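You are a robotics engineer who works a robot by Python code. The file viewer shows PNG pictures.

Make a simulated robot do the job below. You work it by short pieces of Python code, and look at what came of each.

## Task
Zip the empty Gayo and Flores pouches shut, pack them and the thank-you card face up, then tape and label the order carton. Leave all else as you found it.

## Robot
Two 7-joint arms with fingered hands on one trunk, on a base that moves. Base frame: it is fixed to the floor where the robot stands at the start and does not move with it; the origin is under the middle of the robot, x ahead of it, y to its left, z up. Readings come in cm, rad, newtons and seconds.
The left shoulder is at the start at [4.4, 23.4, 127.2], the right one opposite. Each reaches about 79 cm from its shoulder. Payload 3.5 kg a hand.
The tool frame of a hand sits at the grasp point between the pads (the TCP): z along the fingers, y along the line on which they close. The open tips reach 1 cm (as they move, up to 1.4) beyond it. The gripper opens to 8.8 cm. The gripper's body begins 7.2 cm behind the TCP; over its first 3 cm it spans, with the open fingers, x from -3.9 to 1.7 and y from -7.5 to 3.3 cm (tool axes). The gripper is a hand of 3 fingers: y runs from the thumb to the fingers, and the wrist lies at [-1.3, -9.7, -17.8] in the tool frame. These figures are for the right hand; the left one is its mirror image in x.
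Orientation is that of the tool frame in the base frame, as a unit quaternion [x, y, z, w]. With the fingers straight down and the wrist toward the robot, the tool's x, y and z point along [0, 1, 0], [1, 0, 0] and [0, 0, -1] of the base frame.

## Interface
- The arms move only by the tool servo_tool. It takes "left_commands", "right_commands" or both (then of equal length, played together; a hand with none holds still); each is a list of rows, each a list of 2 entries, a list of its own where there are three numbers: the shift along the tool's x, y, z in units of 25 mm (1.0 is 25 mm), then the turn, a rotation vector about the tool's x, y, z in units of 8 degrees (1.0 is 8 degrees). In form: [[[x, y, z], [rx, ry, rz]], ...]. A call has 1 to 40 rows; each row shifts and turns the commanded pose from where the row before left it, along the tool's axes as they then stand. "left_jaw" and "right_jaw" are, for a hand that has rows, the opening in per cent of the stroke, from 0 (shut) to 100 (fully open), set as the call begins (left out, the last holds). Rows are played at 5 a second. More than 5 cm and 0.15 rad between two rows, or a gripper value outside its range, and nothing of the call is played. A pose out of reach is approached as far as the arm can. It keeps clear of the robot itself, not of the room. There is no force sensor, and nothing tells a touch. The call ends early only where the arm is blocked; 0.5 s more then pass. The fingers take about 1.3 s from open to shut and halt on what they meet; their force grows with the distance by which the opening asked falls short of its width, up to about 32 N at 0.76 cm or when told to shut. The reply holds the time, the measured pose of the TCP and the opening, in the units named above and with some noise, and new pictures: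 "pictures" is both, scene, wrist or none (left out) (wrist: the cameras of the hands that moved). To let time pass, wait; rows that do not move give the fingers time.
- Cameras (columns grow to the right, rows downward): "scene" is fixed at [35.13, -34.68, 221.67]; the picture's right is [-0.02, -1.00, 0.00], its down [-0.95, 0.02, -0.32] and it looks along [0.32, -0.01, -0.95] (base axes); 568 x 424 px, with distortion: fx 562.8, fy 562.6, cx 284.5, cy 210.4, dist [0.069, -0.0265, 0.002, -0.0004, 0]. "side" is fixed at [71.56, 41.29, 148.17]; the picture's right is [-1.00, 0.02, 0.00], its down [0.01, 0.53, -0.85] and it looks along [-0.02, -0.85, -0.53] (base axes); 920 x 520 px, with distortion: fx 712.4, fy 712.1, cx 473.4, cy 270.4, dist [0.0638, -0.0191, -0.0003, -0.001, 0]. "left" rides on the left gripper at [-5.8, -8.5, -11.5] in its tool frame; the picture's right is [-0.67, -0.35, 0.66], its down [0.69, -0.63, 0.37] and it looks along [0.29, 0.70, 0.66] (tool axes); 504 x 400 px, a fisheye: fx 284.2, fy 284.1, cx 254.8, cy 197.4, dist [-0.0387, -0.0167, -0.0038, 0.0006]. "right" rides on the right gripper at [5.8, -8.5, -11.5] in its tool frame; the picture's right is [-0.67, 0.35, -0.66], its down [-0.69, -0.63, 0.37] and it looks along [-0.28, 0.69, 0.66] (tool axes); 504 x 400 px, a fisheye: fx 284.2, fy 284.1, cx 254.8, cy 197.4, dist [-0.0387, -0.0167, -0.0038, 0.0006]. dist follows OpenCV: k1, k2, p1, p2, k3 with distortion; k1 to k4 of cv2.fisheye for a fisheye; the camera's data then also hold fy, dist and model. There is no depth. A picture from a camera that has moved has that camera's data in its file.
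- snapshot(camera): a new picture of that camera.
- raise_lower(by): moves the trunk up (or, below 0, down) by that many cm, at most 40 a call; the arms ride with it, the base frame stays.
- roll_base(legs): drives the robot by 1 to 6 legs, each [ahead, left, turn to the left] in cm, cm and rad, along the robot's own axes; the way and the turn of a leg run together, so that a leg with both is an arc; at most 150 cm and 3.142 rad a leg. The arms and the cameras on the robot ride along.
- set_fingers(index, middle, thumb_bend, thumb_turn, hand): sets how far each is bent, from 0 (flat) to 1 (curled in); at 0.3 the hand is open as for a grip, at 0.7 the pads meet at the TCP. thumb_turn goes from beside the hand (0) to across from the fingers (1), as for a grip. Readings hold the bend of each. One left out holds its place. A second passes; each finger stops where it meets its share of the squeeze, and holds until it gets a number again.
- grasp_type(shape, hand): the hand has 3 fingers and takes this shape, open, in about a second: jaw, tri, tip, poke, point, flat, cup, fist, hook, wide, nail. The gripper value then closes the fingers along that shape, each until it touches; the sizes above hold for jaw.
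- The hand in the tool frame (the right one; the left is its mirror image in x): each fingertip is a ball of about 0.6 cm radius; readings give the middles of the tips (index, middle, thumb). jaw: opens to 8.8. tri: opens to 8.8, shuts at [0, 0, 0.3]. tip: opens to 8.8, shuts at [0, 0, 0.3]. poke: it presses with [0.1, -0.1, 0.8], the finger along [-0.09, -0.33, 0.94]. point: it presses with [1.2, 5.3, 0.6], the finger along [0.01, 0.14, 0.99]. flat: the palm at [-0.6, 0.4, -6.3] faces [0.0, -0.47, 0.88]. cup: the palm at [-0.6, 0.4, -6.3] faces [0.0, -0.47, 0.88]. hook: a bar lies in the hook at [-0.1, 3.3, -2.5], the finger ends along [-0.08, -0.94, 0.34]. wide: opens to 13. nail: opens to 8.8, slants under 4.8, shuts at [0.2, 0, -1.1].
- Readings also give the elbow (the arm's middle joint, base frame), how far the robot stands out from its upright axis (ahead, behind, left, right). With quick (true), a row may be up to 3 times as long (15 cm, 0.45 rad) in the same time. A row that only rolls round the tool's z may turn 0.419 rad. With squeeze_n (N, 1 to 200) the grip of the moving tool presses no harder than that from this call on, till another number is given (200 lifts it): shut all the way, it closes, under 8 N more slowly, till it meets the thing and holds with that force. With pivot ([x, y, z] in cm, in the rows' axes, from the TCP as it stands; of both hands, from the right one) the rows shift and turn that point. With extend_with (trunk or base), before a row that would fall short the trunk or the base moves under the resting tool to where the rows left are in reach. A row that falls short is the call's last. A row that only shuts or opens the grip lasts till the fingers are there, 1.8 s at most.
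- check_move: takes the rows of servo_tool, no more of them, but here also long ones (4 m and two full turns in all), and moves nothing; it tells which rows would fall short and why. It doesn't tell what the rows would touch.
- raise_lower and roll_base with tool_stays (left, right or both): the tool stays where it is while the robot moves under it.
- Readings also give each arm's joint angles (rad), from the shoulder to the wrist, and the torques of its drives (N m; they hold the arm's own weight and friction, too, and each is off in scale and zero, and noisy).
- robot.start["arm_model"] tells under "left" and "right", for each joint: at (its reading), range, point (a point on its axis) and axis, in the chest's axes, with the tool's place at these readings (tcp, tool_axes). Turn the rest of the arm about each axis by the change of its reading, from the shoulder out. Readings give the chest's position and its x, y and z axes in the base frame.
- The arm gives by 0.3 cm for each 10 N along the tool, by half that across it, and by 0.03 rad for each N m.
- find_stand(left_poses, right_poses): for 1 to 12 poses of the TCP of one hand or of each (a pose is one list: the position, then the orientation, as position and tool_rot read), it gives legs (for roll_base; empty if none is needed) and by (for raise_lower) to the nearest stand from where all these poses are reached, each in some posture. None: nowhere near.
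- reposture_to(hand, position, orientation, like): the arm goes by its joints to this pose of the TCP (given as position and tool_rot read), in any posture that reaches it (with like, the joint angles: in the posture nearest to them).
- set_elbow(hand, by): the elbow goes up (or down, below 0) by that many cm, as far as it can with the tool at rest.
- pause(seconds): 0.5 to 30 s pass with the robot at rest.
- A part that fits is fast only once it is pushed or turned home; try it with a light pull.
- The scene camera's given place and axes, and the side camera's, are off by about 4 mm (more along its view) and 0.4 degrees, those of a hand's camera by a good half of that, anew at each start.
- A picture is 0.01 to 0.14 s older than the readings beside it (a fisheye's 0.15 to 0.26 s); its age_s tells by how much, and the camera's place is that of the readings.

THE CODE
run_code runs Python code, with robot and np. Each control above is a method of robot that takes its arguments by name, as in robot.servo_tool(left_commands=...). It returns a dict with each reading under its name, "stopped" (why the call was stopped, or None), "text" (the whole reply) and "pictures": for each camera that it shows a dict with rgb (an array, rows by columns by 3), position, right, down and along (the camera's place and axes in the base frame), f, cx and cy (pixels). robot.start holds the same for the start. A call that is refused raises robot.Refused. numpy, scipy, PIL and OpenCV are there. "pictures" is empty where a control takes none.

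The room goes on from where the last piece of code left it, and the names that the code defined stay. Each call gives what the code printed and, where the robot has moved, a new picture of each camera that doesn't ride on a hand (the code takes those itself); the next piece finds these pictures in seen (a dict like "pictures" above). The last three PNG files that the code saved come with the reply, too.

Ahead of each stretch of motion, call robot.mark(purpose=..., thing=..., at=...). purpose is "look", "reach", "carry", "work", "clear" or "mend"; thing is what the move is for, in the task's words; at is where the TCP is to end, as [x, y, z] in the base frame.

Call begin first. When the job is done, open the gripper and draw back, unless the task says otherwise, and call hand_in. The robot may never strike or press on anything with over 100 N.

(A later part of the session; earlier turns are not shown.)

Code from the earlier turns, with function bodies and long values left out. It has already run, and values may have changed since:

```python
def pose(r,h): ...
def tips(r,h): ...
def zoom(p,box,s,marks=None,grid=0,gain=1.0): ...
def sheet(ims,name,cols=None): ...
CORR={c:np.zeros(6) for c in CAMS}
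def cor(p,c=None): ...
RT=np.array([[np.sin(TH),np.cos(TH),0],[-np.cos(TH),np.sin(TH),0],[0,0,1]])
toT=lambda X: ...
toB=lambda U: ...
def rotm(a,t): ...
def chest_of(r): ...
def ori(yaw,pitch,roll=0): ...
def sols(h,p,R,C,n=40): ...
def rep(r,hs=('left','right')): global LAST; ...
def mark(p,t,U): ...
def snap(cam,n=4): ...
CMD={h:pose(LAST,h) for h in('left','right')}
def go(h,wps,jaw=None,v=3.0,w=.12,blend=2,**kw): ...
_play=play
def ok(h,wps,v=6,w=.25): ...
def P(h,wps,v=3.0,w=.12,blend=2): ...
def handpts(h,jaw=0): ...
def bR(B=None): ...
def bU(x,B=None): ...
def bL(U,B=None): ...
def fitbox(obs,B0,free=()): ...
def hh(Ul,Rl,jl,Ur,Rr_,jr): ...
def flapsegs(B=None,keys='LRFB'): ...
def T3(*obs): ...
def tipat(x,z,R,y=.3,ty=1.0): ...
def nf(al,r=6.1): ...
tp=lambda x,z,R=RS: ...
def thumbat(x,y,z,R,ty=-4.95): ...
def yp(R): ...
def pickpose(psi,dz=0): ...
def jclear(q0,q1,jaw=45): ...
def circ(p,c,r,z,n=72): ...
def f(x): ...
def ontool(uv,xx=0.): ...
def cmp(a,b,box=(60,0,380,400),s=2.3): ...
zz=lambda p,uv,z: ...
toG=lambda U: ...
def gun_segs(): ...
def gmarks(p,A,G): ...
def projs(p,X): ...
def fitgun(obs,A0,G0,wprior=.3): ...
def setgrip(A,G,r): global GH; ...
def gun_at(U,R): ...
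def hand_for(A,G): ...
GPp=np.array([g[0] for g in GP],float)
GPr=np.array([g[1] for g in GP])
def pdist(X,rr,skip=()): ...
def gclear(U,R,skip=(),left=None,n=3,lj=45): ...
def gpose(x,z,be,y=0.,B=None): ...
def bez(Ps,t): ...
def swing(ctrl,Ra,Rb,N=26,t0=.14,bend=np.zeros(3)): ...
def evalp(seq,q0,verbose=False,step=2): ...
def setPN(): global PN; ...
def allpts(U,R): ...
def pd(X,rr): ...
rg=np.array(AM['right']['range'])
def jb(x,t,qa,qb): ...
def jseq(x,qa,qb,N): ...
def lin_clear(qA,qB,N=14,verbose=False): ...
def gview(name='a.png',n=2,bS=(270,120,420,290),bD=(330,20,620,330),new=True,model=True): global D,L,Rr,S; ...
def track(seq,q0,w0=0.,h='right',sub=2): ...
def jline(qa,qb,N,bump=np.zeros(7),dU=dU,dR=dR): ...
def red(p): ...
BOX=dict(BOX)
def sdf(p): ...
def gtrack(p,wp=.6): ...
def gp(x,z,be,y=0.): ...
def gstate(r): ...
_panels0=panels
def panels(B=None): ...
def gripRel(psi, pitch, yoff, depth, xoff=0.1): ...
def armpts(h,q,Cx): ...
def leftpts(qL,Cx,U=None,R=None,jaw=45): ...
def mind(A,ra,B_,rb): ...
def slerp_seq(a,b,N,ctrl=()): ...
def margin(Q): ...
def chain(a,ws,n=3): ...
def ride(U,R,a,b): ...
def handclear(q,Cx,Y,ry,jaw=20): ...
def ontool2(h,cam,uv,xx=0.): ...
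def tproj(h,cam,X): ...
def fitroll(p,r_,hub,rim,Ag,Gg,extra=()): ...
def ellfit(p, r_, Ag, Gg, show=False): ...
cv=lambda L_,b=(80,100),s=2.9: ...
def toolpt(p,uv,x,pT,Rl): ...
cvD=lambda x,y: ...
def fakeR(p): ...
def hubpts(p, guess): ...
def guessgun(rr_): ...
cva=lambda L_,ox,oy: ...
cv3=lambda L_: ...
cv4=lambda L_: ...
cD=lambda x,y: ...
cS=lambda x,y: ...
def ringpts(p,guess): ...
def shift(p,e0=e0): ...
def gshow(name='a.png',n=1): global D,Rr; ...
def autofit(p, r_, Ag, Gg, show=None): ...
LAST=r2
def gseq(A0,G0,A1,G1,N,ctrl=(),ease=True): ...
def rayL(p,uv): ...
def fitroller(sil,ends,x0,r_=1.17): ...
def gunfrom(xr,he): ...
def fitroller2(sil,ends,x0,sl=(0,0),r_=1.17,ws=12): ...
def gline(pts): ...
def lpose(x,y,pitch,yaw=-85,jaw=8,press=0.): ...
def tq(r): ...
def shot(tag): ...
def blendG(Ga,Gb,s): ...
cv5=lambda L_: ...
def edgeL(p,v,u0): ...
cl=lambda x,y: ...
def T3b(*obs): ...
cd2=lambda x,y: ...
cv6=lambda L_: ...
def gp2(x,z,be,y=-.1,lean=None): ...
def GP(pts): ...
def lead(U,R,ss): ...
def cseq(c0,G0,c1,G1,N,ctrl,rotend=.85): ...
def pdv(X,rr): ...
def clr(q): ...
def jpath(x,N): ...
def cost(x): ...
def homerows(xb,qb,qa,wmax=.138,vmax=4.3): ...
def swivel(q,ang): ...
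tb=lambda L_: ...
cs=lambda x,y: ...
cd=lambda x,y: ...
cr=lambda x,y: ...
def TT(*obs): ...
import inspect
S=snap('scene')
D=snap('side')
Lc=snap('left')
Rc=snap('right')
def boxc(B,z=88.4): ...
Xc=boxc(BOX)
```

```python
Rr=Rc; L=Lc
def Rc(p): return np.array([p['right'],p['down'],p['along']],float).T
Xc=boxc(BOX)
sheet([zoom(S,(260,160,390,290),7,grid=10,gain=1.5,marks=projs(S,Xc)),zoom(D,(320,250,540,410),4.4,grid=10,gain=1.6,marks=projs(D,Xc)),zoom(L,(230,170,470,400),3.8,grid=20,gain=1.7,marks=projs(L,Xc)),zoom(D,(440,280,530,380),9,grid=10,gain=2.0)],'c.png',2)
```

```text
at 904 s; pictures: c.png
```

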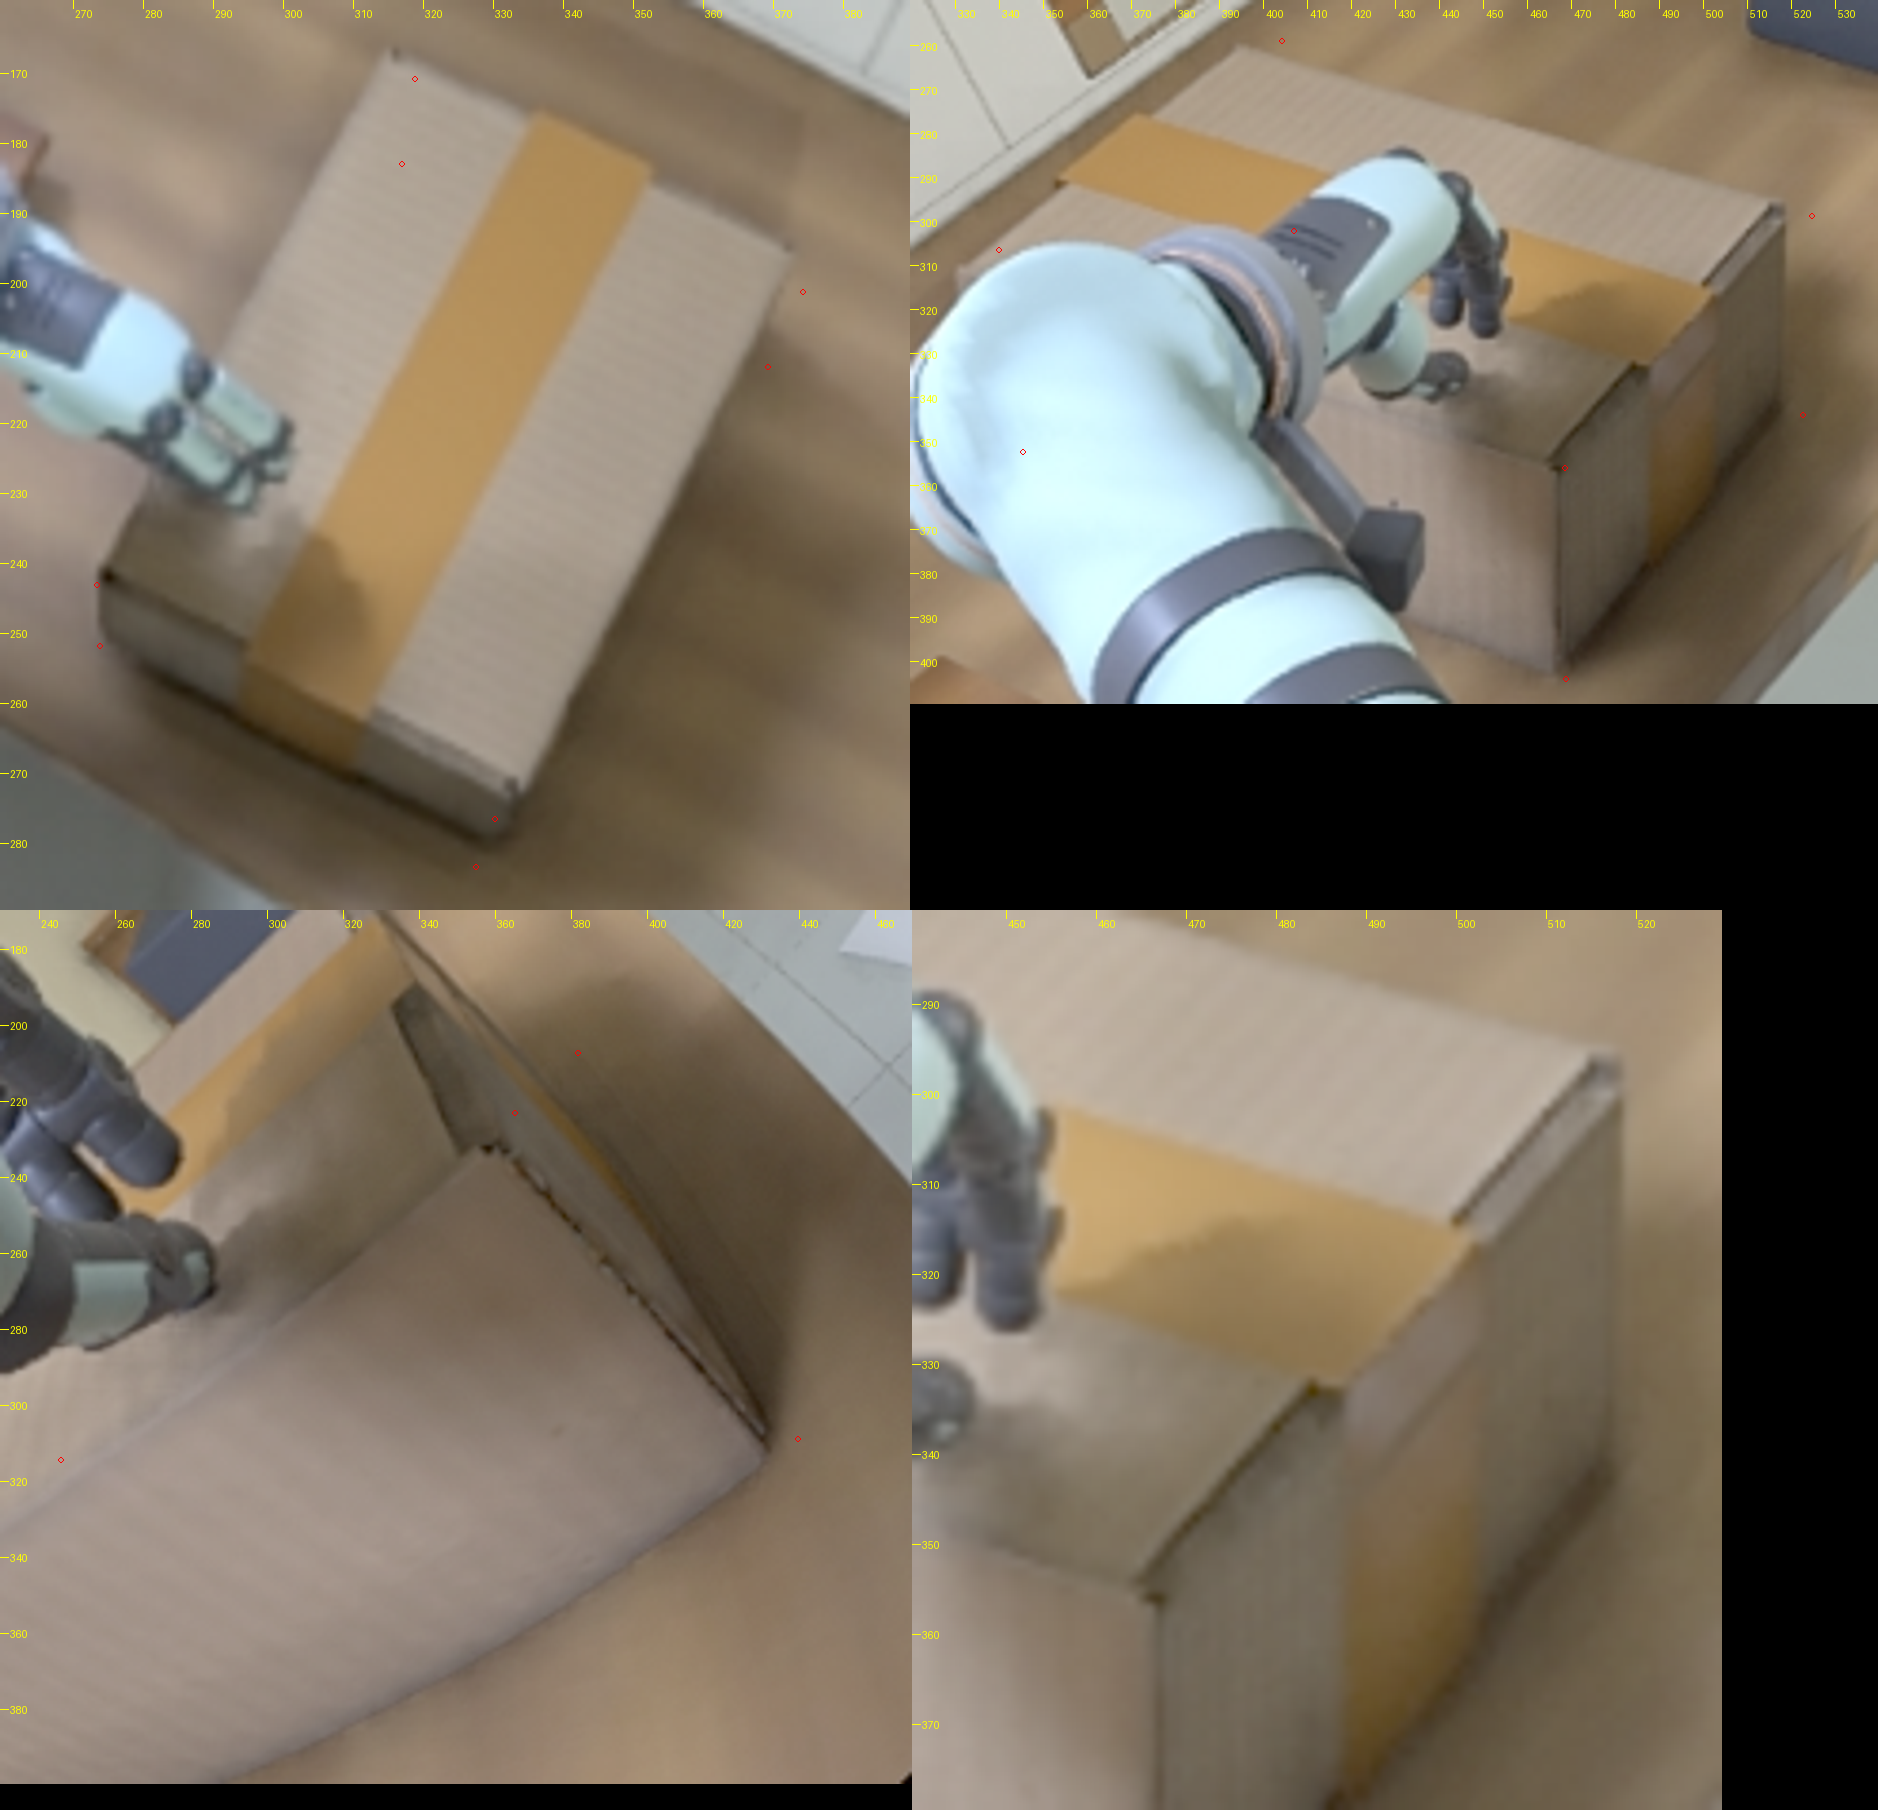

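```python
B0=dict(BOX); B0['zt']=88.3
obs=[(S,(314.5,166.5),(1,1,'zt')),(S,(372.5,195),(1,-1,'zt')),(S,(334,273),(-1,-1,'zt')),(S,(273.5,241.5),(-1,1,'zt')),
(D,(394.5,259.7),(1,-1,'zt')),(D,(518,297),(-1,-1,'zt')),(D,(467,355.5),(-1,1,'zt')),(D,(467,402.5),(-1,1,79.85)),(D,(517,343),(-1,-1,79.85)),(L,(359,232),(-1,1,'zt')),(L,(431,311),(-1,1,79.85))]
B1,res=fitbox(obs,B0,('L','W','zt')); print(B1,res)
for uv in [(335.3,175.3),(352.7,184),(294.7,252.5),(312,262)]: print(bL(zz(cor(S),uv,88.45),B1).round(2))
for uv in [(352.8,290.8),(371,275.5),(487,332.5),(502,316.5)]: print(bL(zz(cor(D),uv,88.45),B1).round(2))
```

```text
{'c': array([48.02, 16.41]), 'gam': np.float64(93.45252460435941), 'L': np.float64(11.20849850032777), 'W': np.float64(8.004434442298614), 'ze': 87.75, 'zl': 88.1, 'zt': np.float64(88.18171333839186)} [ 2.2  1.2  0.7  0.5 -0.6 -0.5  1.5  0.6 -0.3  0.8 -0.4 -0.  -0.9 -0.2 -0.6 -0.4 -1.1 -2.1  0.3 -0.7  1.7  1. ]
[10.35  1.28 88.45]
[10.28 -3.66 88.45]
[-12.36   1.11  88.45]
[-12.49  -3.67  88.45]
[11.64  2.84 88.45]
[11.8  -2.1  88.45]
[-11.39   2.47  88.45]
[-11.5   -2.    88.45]
at 904 s; pictures: none, as the robot has not moved
```

```python
BOX=B1; BOX['gam']=float(BOX['gam'])
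for uv in [(335.3,175.3),(352.7,184),(294.7,252.5),(312,262)]: print(bL(zz(S,uv,88.4)).round(2))
C=chest_of(LAST)
def side_pose(yaw,pitch,lean):
    # lean>0: the hand's top leans away from the robot (+v)
    ax=RT@bR(BOX)@np.array([0,1.,0]); return rotm(ax,np.radians(lean))@ori(yaw,pitch)
def at_tip(X,R,tip): return bU(X)-(RT.T@R)@np.array(tip)
IDX=(.5,.6,.3); MID=(-.9,.6,.3)
def boxd(X,rr):
    e=np.array([bL(x) for x in X])-[0,0,84.1]; d=np.linalg.norm(np.maximum(np.abs(e)-[11.25,8,4.25],0),axis=1)-rr; return d
qR=np.array(LAST['right_joint angles']); qL=np.array(LAST['left_joint angles'])
LP,LR=leftpts(qL,C,jaw=8)
for yaw,pitch,lean in [(93,65,20),(93,50,20),(80,60,25),(93,60,30),(110,50,15),(60,60,30)]:
    R=side_pose(yaw,pitch,lean); U=at_tip([11.25+.6,0,84],R,IDX); hp,hr=handpts('right',0); X=U+hp@(RT.T@R).T
    d=boxd(X,hr); s=sols('right',toB(U),R,C,12)
    print(yaw,pitch,lean,U.round(1),'box',d[:12].round(1),d[12:].min().round(1),'sign',pdist(X,hr)['sign'],[(round(m,2),q.round(2)) for m,q,e in s][:2])
```

```text
[11.51  2.85 88.4 ]
[11.48 -2.1  88.4 ]
[-11.29   2.51  88.4 ]
[-11.4   -2.28  88.4 ]
93 65 20 [47.9 28.7 83.8] box [-0.1  1.3  0.2  0.5  1.1  3.4  2.2  2.8  4.4  0.3  0.6  1.1] 2.2 sign (5.0, 15) [(np.float64(0.65), array([ 1.08,  0.93, -1.25,  0.68, -0.74,  1.48,  1.21])), (np.float64(0.64), array([ 0.87,  0.51,  0.34,  0.67,  2.  , -2.06, -0.57]))]
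93 50 20 [47.9 28.7 83.7] box [-0.1  1.3  0.1  0.5  1.2  2.9  2.2  2.8  4.1  0.1  0.1  0.4] 1.4 sign (4.0, 15) [(np.float64(0.58), array([ 0.97,  0.89, -1.18,  0.61, -0.54,  1.55,  1.02])), (np.float64(0.58), array([ 1.17,  0.89, -1.87,  0.61, -2.13, -1.6 , -1.38]))]
80 60 25 [48.1 28.6 83.8] box [-0.1  1.2 -0.1  0.7  1.6  3.4  2.3  3.2  4.4 -0.3 -0.4  0. ] 1.0 sign (7.4, 13) [(np.float64(0.97), array([ 1.08,  1.1 , -1.42,  1.01, -0.35,  1.05,  1.42])), (np.float64(0.87), array([ 0.67,  0.53,  0.23,  0.99,  1.99, -1.75, -0.4 ]))]
93 60 30 [48.  28.7 83.7] box [-0.1  1.2  0.1  0.8  1.8  3.9  2.4  3.4  5.1  0.2  0.8  1.6] 2.5 sign (2.8, 15) [(np.float64(0.16), array([ 1.1 ,  0.69, -1.07,  0.2 , -1.02,  1.89,  1.09])), (np.float64(0.16), array([ 1.07,  0.55,  0.71,  0.19,  1.68, -2.11, -0.68]))]
110 50 15 [47.7 28.9 83.7] box [-0.1  1.2  0.5  0.3  0.8  3.1  2.   2.5  4.3  0.9  1.5  2.1] 2.6 sign (-0.7, 15) []
60 60 30 [48.1 28.3 83.9] box [-0.1  1.  -0.5  1.   2.1  3.5  2.3  3.4  4.3 -0.9 -1.4 -0.2] 0.7 sign (7.5, 7) [(np.float64(1.01), array([ 0.52,  0.61,  0.08,  1.34,  1.71, -1.42, -0.01])), (np.float64(0.97), array([ 1.11,  1.25, -1.46,  1.37, -0.43,  0.5 ,  2.04]))]
at 904 s; pictures: none, as the robot has not moved
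```

```python
print('left off',(pose(LAST,'left')[0]-CMD['left'][0])@RT)
_p0=_panels0
def panels(B=None):
    return {'sign':(np.array([33,38.,80]),np.array([41.7,1.2,0]),np.array([-.4,14.7,26.5]))}
hp,hr=handpts('right',0)
def rate(U,R,jaw=0,q0=None):
    hp,hr=handpts('right',jaw); X=U+hp@(RT.T@R).T; d=boxd(X,hr)
    return 'box',d[:3].round(2),d[3:].min().round(1),'table',(X[:,2]-hr-79.85)[X[:,1]+hr>0].min().round(1),'sign',pdist(X,hr)['sign'],'left',mind(X,hr,LP,LR)
for yaw,pitch,lean in [(88,70,22),(86,72,25),(88,65,25),(84,75,25)]:
    R=side_pose(yaw,pitch,lean); U=at_tip([11.25+.62,.3,83.8],R,IDX); s=sols('right',toB(U),R,C,12)
    print(yaw,pitch,lean,U.round(1),*rate(U,R),[(round(m,2),q.round(2)) for m,q,e in s if q[5]<0][:1])
for yaw,pitch,lean in [(60,50,-15),(45,45,-10),(30,40,-5),(75,55,-22),(45,35,0)]:
    R=side_pose(yaw,pitch,lean)
    for z in (87.3,83.6):
        U=at_tip([-11.25-.62,.6,z],R,MID); s=sols('right',toB(U),R,C,12)
        print(yaw,pitch,lean,U.round(1),*rate(U,R),[(round(m,2),q.round(2),e.round(0)) for m,q,e in s][:2])
R=ori(0,15); U=np.array([84.3,6.2,87.4]); print([(round(m,2),q.round(2),e.round(0)) for m,q,e in sols('right',toB(U),R,C,30)])
R=ori(3,32); U=np.array([52.3,12.5,90.3]); print([(round(m,2),q.round(2),e.round(0)) for m,q,e in sols('right',toB(U),R,C,30)])
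print(rg)
```

```text
left off [-0.01  0.01  0.51]
88 70 22 [47.7 28.7 83.7] box [-0.03  1.26  0.18] 0.2 table 2.8 sign (6.9, 15) left (17.7, (3, 20)) [(np.float64(0.74), array([ 0.84,  0.53,  0.21,  0.78,  1.97, -1.97, -0.46]))]
86 72 25 [47.7 28.7 83.7] box [-0.03  1.23  0.13] 0.2 table 2.7 sign (6.7, 15) left (17.8, (0, 15)) [(np.float64(0.72), array([ 0.86,  0.55,  0.18,  0.75,  1.97, -1.98, -0.4 ]))]
88 65 25 [47.7 28.7 83.6] box [-0.03  1.23  0.11] 0.1 table 2.7 sign (6.1, 15) left (17.8, (0, 15)) [(np.float64(0.68), array([ 0.84,  0.51,  0.31,  0.72,  1.98, -2.  , -0.47]))]
84 75 25 [47.7 28.7 83.8] box [-0.03  1.22  0.11] 0.2 table 2.7 sign (7.1, 13) left (17.8, (0, 15)) [(np.float64(0.75), array([ 0.86,  0.59,  0.06,  0.79,  2.  , -1.92, -0.36]))]
60 50 -15 [48.2  3.5 86.9] box [ 1.1  -0.03  0.99] 0.5 table 5.7 sign (34.0, 1) left (5.3, (6, 14)) [(np.float64(0.16), array([-0.49,  0.38, -0.1 ,  2.36, -1.87,  0.45,  1.73]), array([ 82., -29.,  91.])), (np.float64(0.15), array([-0.42,  0.74, -0.29,  2.36,  0.3 , -0.05, -0.04]), array([ 89., -22.,  95.]))]
60 50 -15 [48.2  3.5 83.2] box [ 1.1  -0.03  0.99] 0.0 table 2.0 sign (33.4, 1) left (5.9, (7, 14)) [(np.float64(0.28), array([-0.45,  0.57, -0.25,  2.23, -1.28,  0.18,  1.31]), array([ 86., -26.,  93.])), (np.float64(0.28), array([-0.41,  0.69, -0.33,  2.24, -0.18,  0.07,  0.32]), array([ 88., -23.,  94.]))]
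45 45 -10 [47.9  3.5 86.9] box [ 0.88 -0.03  1.04] 0.5 table 5.6 sign (34.0, 1) left (5.5, (6, 14)) [(np.float64(0.16), array([-0.58,  0.15, -0.16,  2.36, -1.89,  0.29,  1.71]), array([ 77., -35.,  91.])), (np.float64(0.15), array([-0.54,  0.35, -0.26,  2.36,  0.69, -0.08, -0.6 ]), array([ 82., -32.,  92.]))]
45 45 -10 [47.9  3.5 83.2] box [ 0.88 -0.03  1.04] 0.1 table 1.9 sign (33.4, 1) left (6.1, (7, 14)) [(np.float64(0.29), array([-0.57,  0.11, -0.15,  2.22,  1.83, -0.33, -1.73]), array([ 76., -35.,  91.])), (np.float64(0.29), array([-0.54,  0.28, -0.24,  2.23, -1.02,  0.14,  0.96]), array([ 80., -33.,  91.]))]
30 40 -5 [47.7  3.6 87. ] box [ 0.59 -0.03  0.98] 0.6 table 5.6 sign (34.0, 1) left (5.3, (3, 14)) [(np.float64(0.18), array([-0.64,  0.01, -0.3 ,  2.33,  0.91, -0.  , -1.07]), array([ 73., -38.,  92.])), (np.float64(0.18), array([-0.64,  0.01, -0.3 ,  2.33, -0.69, -0.  ,  0.53]), array([ 73., -38.,  92.]))]
30 40 -5 [47.7  3.6 83.3] box [ 0.59 -0.03  0.98] 0.1 table 1.9 sign (33.4, 1) left (6.1, (4, 14)) [(np.float64(0.31), array([-0.64, -0.05, -0.25,  2.2 , -0.62,  0.16,  0.37]), array([ 72., -38.,  91.])), (np.float64(0.3), array([-0.43,  0.46, -0.56,  2.21,  1.3 ,  0.62, -1.56]), array([ 83., -28.,  91.]))]
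75 55 -22 [48.5  3.6 86.8] box [ 1.2  -0.03  0.79] 0.6 table 5.7 sign (34.0, 1) left (5.2, (6, 14)) [(np.float64(0.17), array([-0.4 ,  0.57, -0.06,  2.35, -1.84,  0.61,  1.64]), array([ 86., -24.,  92.])), (np.float64(0.17), array([-0.39,  0.69, -0.12,  2.35,  1.59, -0.47, -1.2 ]), array([ 88., -22.,  94.]))]
75 55 -22 [48.5  3.6 83.1] box [ 1.2  -0.03  0.79] 0.2 table 2.0 sign (33.4, 1) left (6.0, (7, 14)) [(np.float64(0.28), array([-0.39,  0.62, -0.16,  2.23,  1.78, -0.48, -1.46]), array([ 87., -23.,  93.])), (np.float64(0.28), array([-0.32,  0.88, -0.33,  2.24, -1.16,  0.17,  1.26]), array([ 90., -18.,  97.]))]
45 35 0 [47.9  3.5 87. ] box [ 0.9  -0.03  1.08] 0.4 table 5.6 sign (34.0, 1) left (5.6, (6, 14)) [(np.float64(0.19), array([-0.54,  0.36, -0.25,  2.33, -0.97,  0.06,  1.12]), array([ 82., -31.,  92.])), (np.float64(0.19), array([-0.52,  0.41, -0.28,  2.33,  0.53,  0.04, -0.35]), array([ 83., -30.,  92.]))]
45 35 0 [47.9  3.5 83.3] box [ 0.9  -0.03  1.08] -0.0 table 1.9 sign (33.4, 1) left (6.3, (7, 14)) [(np.float64(0.33), array([-0.58,  0.03, -0.09,  2.19,  1.97, -0.47, -1.71]), array([ 74., -36.,  90.])), (np.float64(0.32), array([-0.52,  0.33, -0.26,  2.19, -0.36,  0.17,  0.42]), array([ 81., -31.,  91.]))]
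[(np.float64(0.41), array([-0.74,  0.12,  0.47,  1.9 ,  0.06,  0.88,  0.04]), array([ 79., -39.,  95.])), (np.float64(0.36), array([-0.79,  1.11, -0.37,  1.9 ,  0.79,  1.92, -1.08]), array([ 96., -23., 108.])), (np.float64(0.35), array([-0.5 ,  1.39, -0.87,  1.91, -0.54, -2.49, -2.65]), array([ 95., -14., 110.]))]
[(np.float64(0.21), array([-0.2 ,  0.42, -0.51,  2.3 ,  1.48,  1.2 , -2.11]), array([ 79., -22.,  88.])), (np.float64(0.21), array([-0.19,  0.44, -0.52,  2.3 , -0.99, -1.22,  1.7 ]), array([ 80., -21.,  88.]))]
[[-1.15  2.97]
 [-0.4   2.57]
 [-2.57  2.57]
 [ 0.03  2.51]
 [-2.86  2.86]
 [-2.86  2.86]
 [-3.    3.  ]]
at 904 s; pictures: none, as the robot has not moved
```

```python
RF=side_pose(88,70,24)
far=lambda pen,z: at_tip([11.25+.6-pen,.4,z],RF,IDX)
wps=[(np.array([80,31,91.]),ori(-15,88)),(np.array([60,29.5,93.]),side_pose(60,78,14)),(far(-1.2,90.5),RF),(far(-.9,87.4),RF)]
print(ok('right',wps))
seq=[(toT(p),R) for p,R in P('right',wps,v=4.2,w=.14,blend=3)]
w,Q=track(seq,qR); print(len(seq),w,margin(Q),Q[-1].round(2))
o=[]
for (U,R),q in zip(seq,Q[1:]):
    hp,hr=handpts('right',30); X=U+hp@(RT.T@R).T; a,ra=armpts('right',q,C)
    o.append((boxd(X,hr).min().round(1),pdist(X,hr)['sign'][0],mind(np.vstack([X,a]),np.r_[hr,ra],LP,LR)[0]))
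print(np.array(o).T)
```

```text
(True, [3, 9, 12, 13], 'every row is in reach')
21 1.2100083890682398e-05 [1.2  0.88 2.16 0.73 0.4  1.16 1.16] [ 0.92  0.79 -0.4   0.77  2.46 -1.71 -0.53]
[[20.  19.7 19.3 19.1 19.1 19.1 19.1 18.4 16.2 13.9 11.8  9.7  7.8  6.   4.4  3.6  2.1  1.2  0.8  0.8  0.8]
 [12.2 12.1 11.5 11.1 10.8 10.5 10.3 10.3 10.3 10.4 10.6 10.8 11.1 11.3 11.4 11.3 11.  10.3  8.9  7.7  7.4]
 [34.1 33.1 31.7 30.1 28.9 27.9 27.2 26.7 26.3 26.  25.8 25.6 25.4 23.9 22.1 20.4 18.9 18.  17.6 17.5 17.6]]
at 904 s; pictures: scene, side
```

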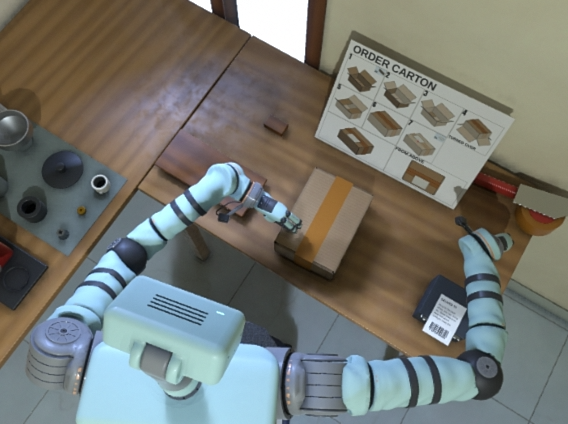

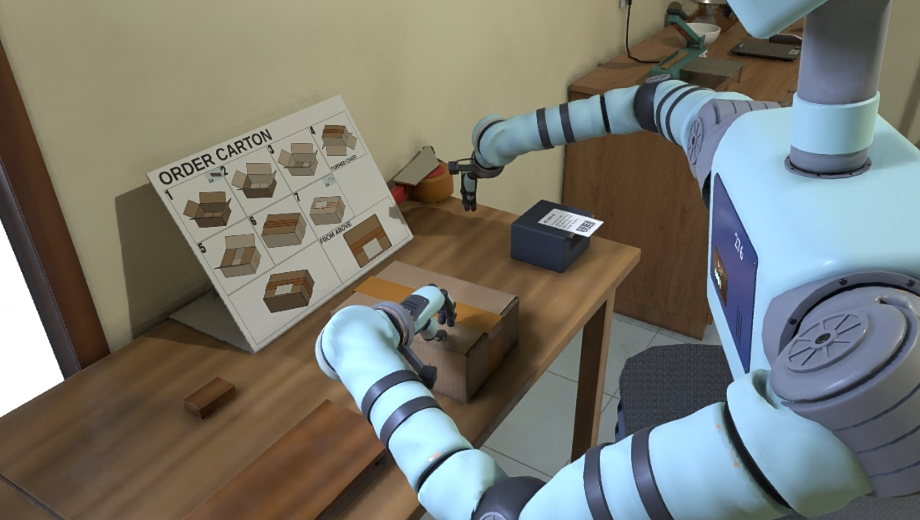

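```python
mark('reach','tape on the order carton',far(.2,87.3))
LAST=robot.grasp_type(shape='jaw',hand='right')
wps=wps[:-1]+[(far(-.9,87.6),RF),(far(.15,87.2),RF,.7)]
r=go('right',wps,jaw=3,v=4.2,w=.14,blend=3,squeeze_n=12)
S,D,L,Rr=snap('scene',2),snap('side',2),snap('left',2),snap('right',2)
print([bL(toT(t)).round(2) for t in tips(r,'right')]); rep(r,('left',))
sheet([zoom(S,(260,130,410,290),5.5,grid=10,gain=1.4),zoom(D,(300,200,540,410),4,grid=20,gain=1.4),zoom(L,(0,0,504,400),1.7,grid=50,gain=1.4),zoom(Rr,(0,0,504,400),1.9,grid=50,gain=1.4)],'a.png',2)
```

```text
t 909.7 stopped: None
  right tcp [47.56 28.59 86.98] z [-0.32 -0.37 -0.87] y [-0.95  0.16  0.28] w 1.44 bend [0.49, 0.69, 0.69, 1.0] 
     q [ 0.85  0.83 -0.39  0.91  2.46 -1.66 -0.48] elb [ 73.   8. 102.]
   off right [-0.04  0.06 -0.11] [-0.08  0.23  0.06]
[array([12.27,  2.57, 87.67]), array([13.06,  0.55, 86.63]), array([12.17, -0.84, 86.48])]
t 909.7 stopped: None
  left tcp [42.73  9.51 90.04] z [ 0.57  0.05 -0.82] y [0.82 0.07 0.57] w 0.8 bend [0.67, 0.67, 0.66, 1.0] 
     q [ 0.96  0.11 -0.65  1.25  2.13 -1.4  -0.8 ] elb [ 14. -18.  96.]
at 911 s; pictures: scene, side, a.png
```

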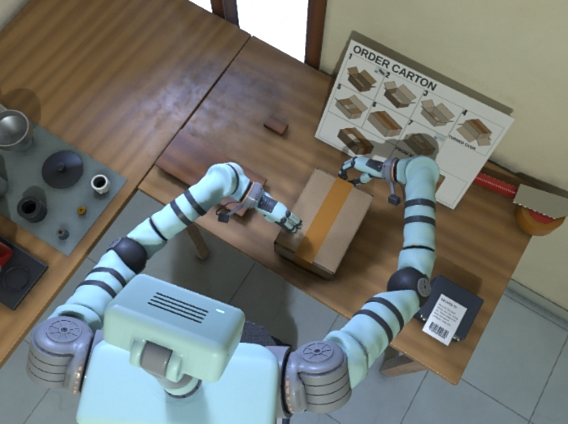

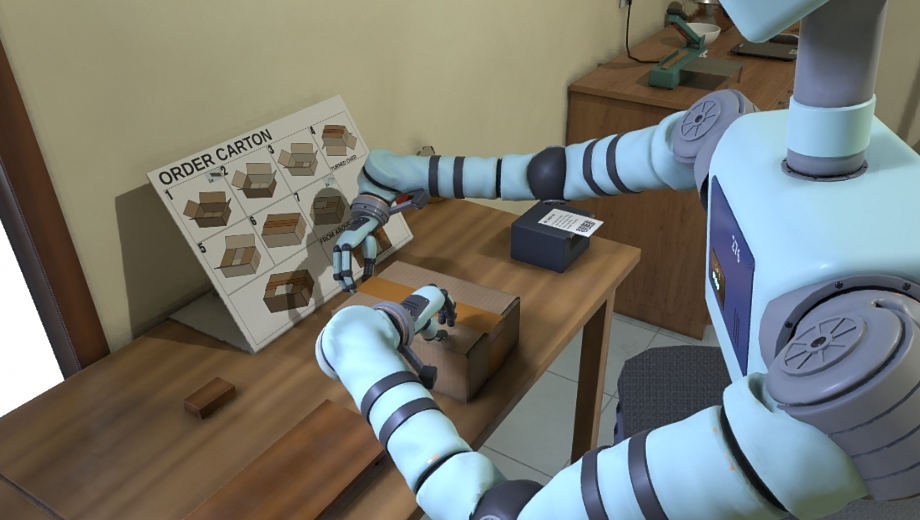

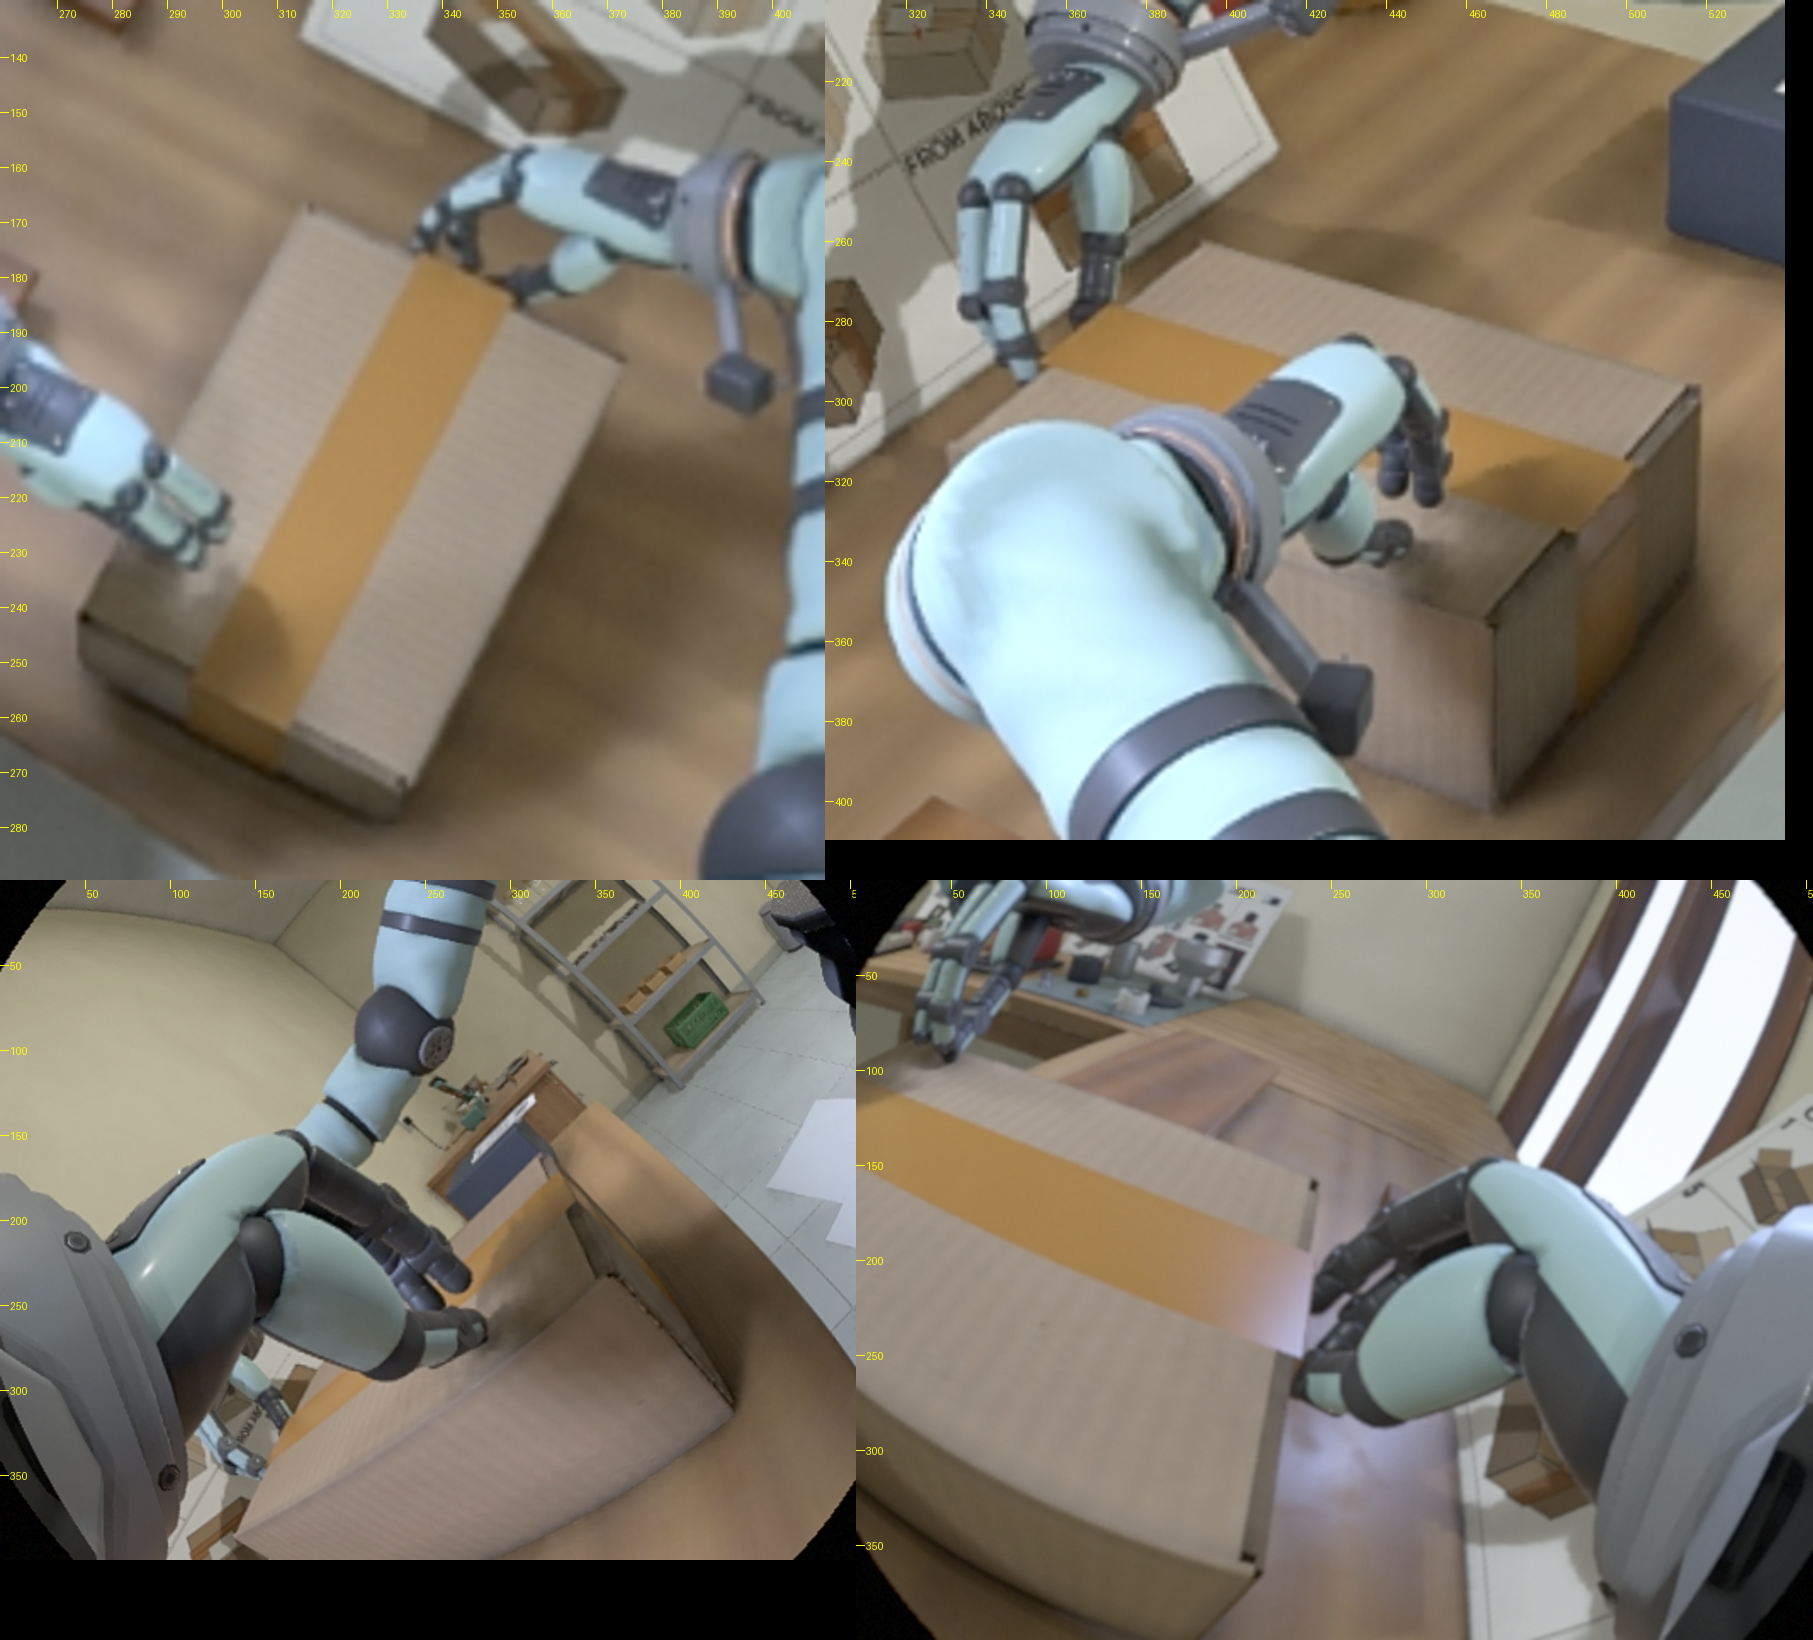

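```python
mark('work','tape on the order carton',far(.15,83.8))
r=go('right',[(far(-.75,86.9),RF),(far(-.6,86.1),RF),(far(.12,85.9),RF)],jaw=0,v=.6,blend=1,squeeze_n=200)
print([bL(toT(t)).round(2) for t in tips(r,'right')])
```

```text
t 912.6 stopped: None
  right tcp [47.66 28.64 85.69] z [-0.32 -0.37 -0.87] y [-0.95  0.17  0.28] w 0.0 bend [0.73, 0.72, 0.71, 1.0] 
     q [ 0.85  0.81 -0.39  0.88  2.45 -1.66 -0.52] elb [ 72.   7. 102.]
   off right [ 0.07  0.07 -0.1 ] [-0.12  0.31 -0.06]
[array([11.75, -0.57, 85.84]), array([12.88, -0.4 , 85.15]), array([12.52,  0.31, 86.04])]
at 913 s; pictures: scene, side
```

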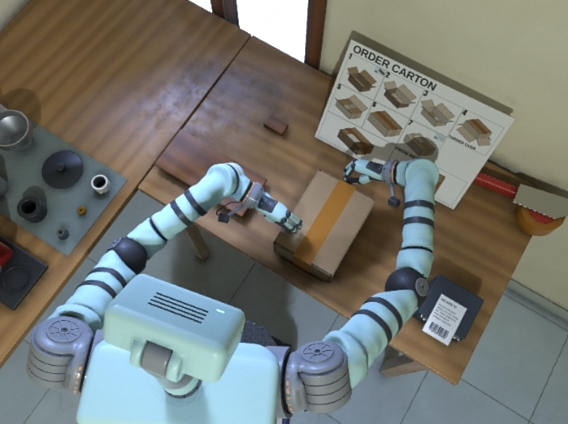

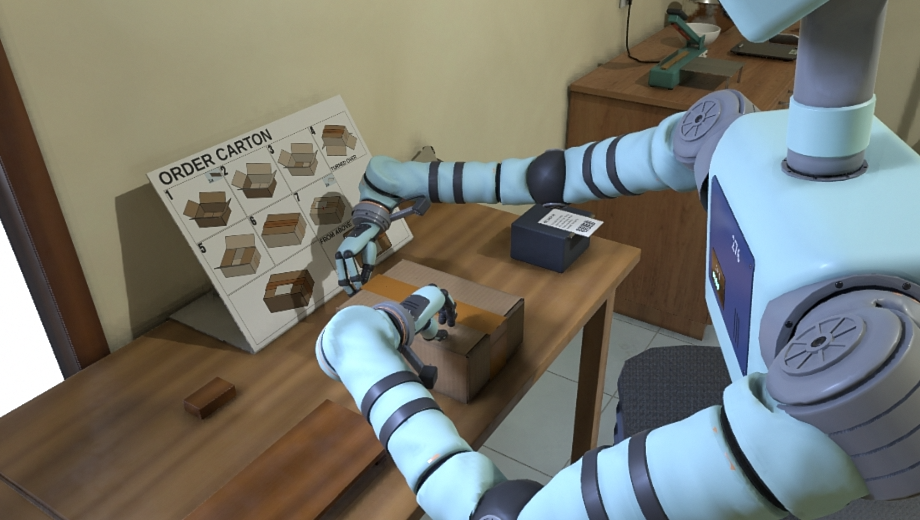

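```python
tipI=np.array(LAST['right_fingertips'][0]); print(tipI)
RF2=side_pose(90,70,28)
X0=bL(toT(CMD['right'][0])+(RT.T@RF)@tipI); print(X0)
U1=at_tip([X0[0]-.03,X0[1],83.8],RF2,tipI)
r=go('right',[(U1,RF2)],v=.6,w=.05,blend=1)
print([bL(toT(t)).round(2) for t in tips(r,'right')])
S,D,L,Rr=snap('scene',3),snap('side',3),snap('left',2),snap('right',2)
Xc=boxc(BOX,88.2)
sheet([zoom(S,(260,150,390,290),6.5,grid=10,gain=1.4,marks=projs(S,Xc)),zoom(D,(320,240,540,410),4.4,grid=10,gain=1.4,marks=projs(D,Xc)),zoom(L,(230,150,470,380),3.6,grid=20,gain=1.7,marks=projs(L,Xc)),zoom(Rr,(0,0,504,400),1.9,grid=20,gain=1.4,marks=projs(Rr,Xc))],'b.png',2)
```

```text
[ 0.48 -0.24 -0.03]
[11.68 -0.5  85.95]
t 916.5 stopped: None
  right tcp [47.59 28.69 83.5 ] z [-0.32 -0.45 -0.84] y [-0.95  0.15  0.28] w 0.0 bend [0.75, 0.75, 0.73, 1.0] 
     q [ 0.94  0.73 -0.4   0.62  2.5  -1.79 -0.58] elb [ 69.   8. 102.]
   off right [ 0.01  0.18 -0.12] [-0.16  0.11  0.04]
[array([11.91, -0.87, 83.62]), array([12.96, -0.97, 83.14]), array([12.96,  0.97, 84.33])]
at 918 s; pictures: scene, side, b.png
```

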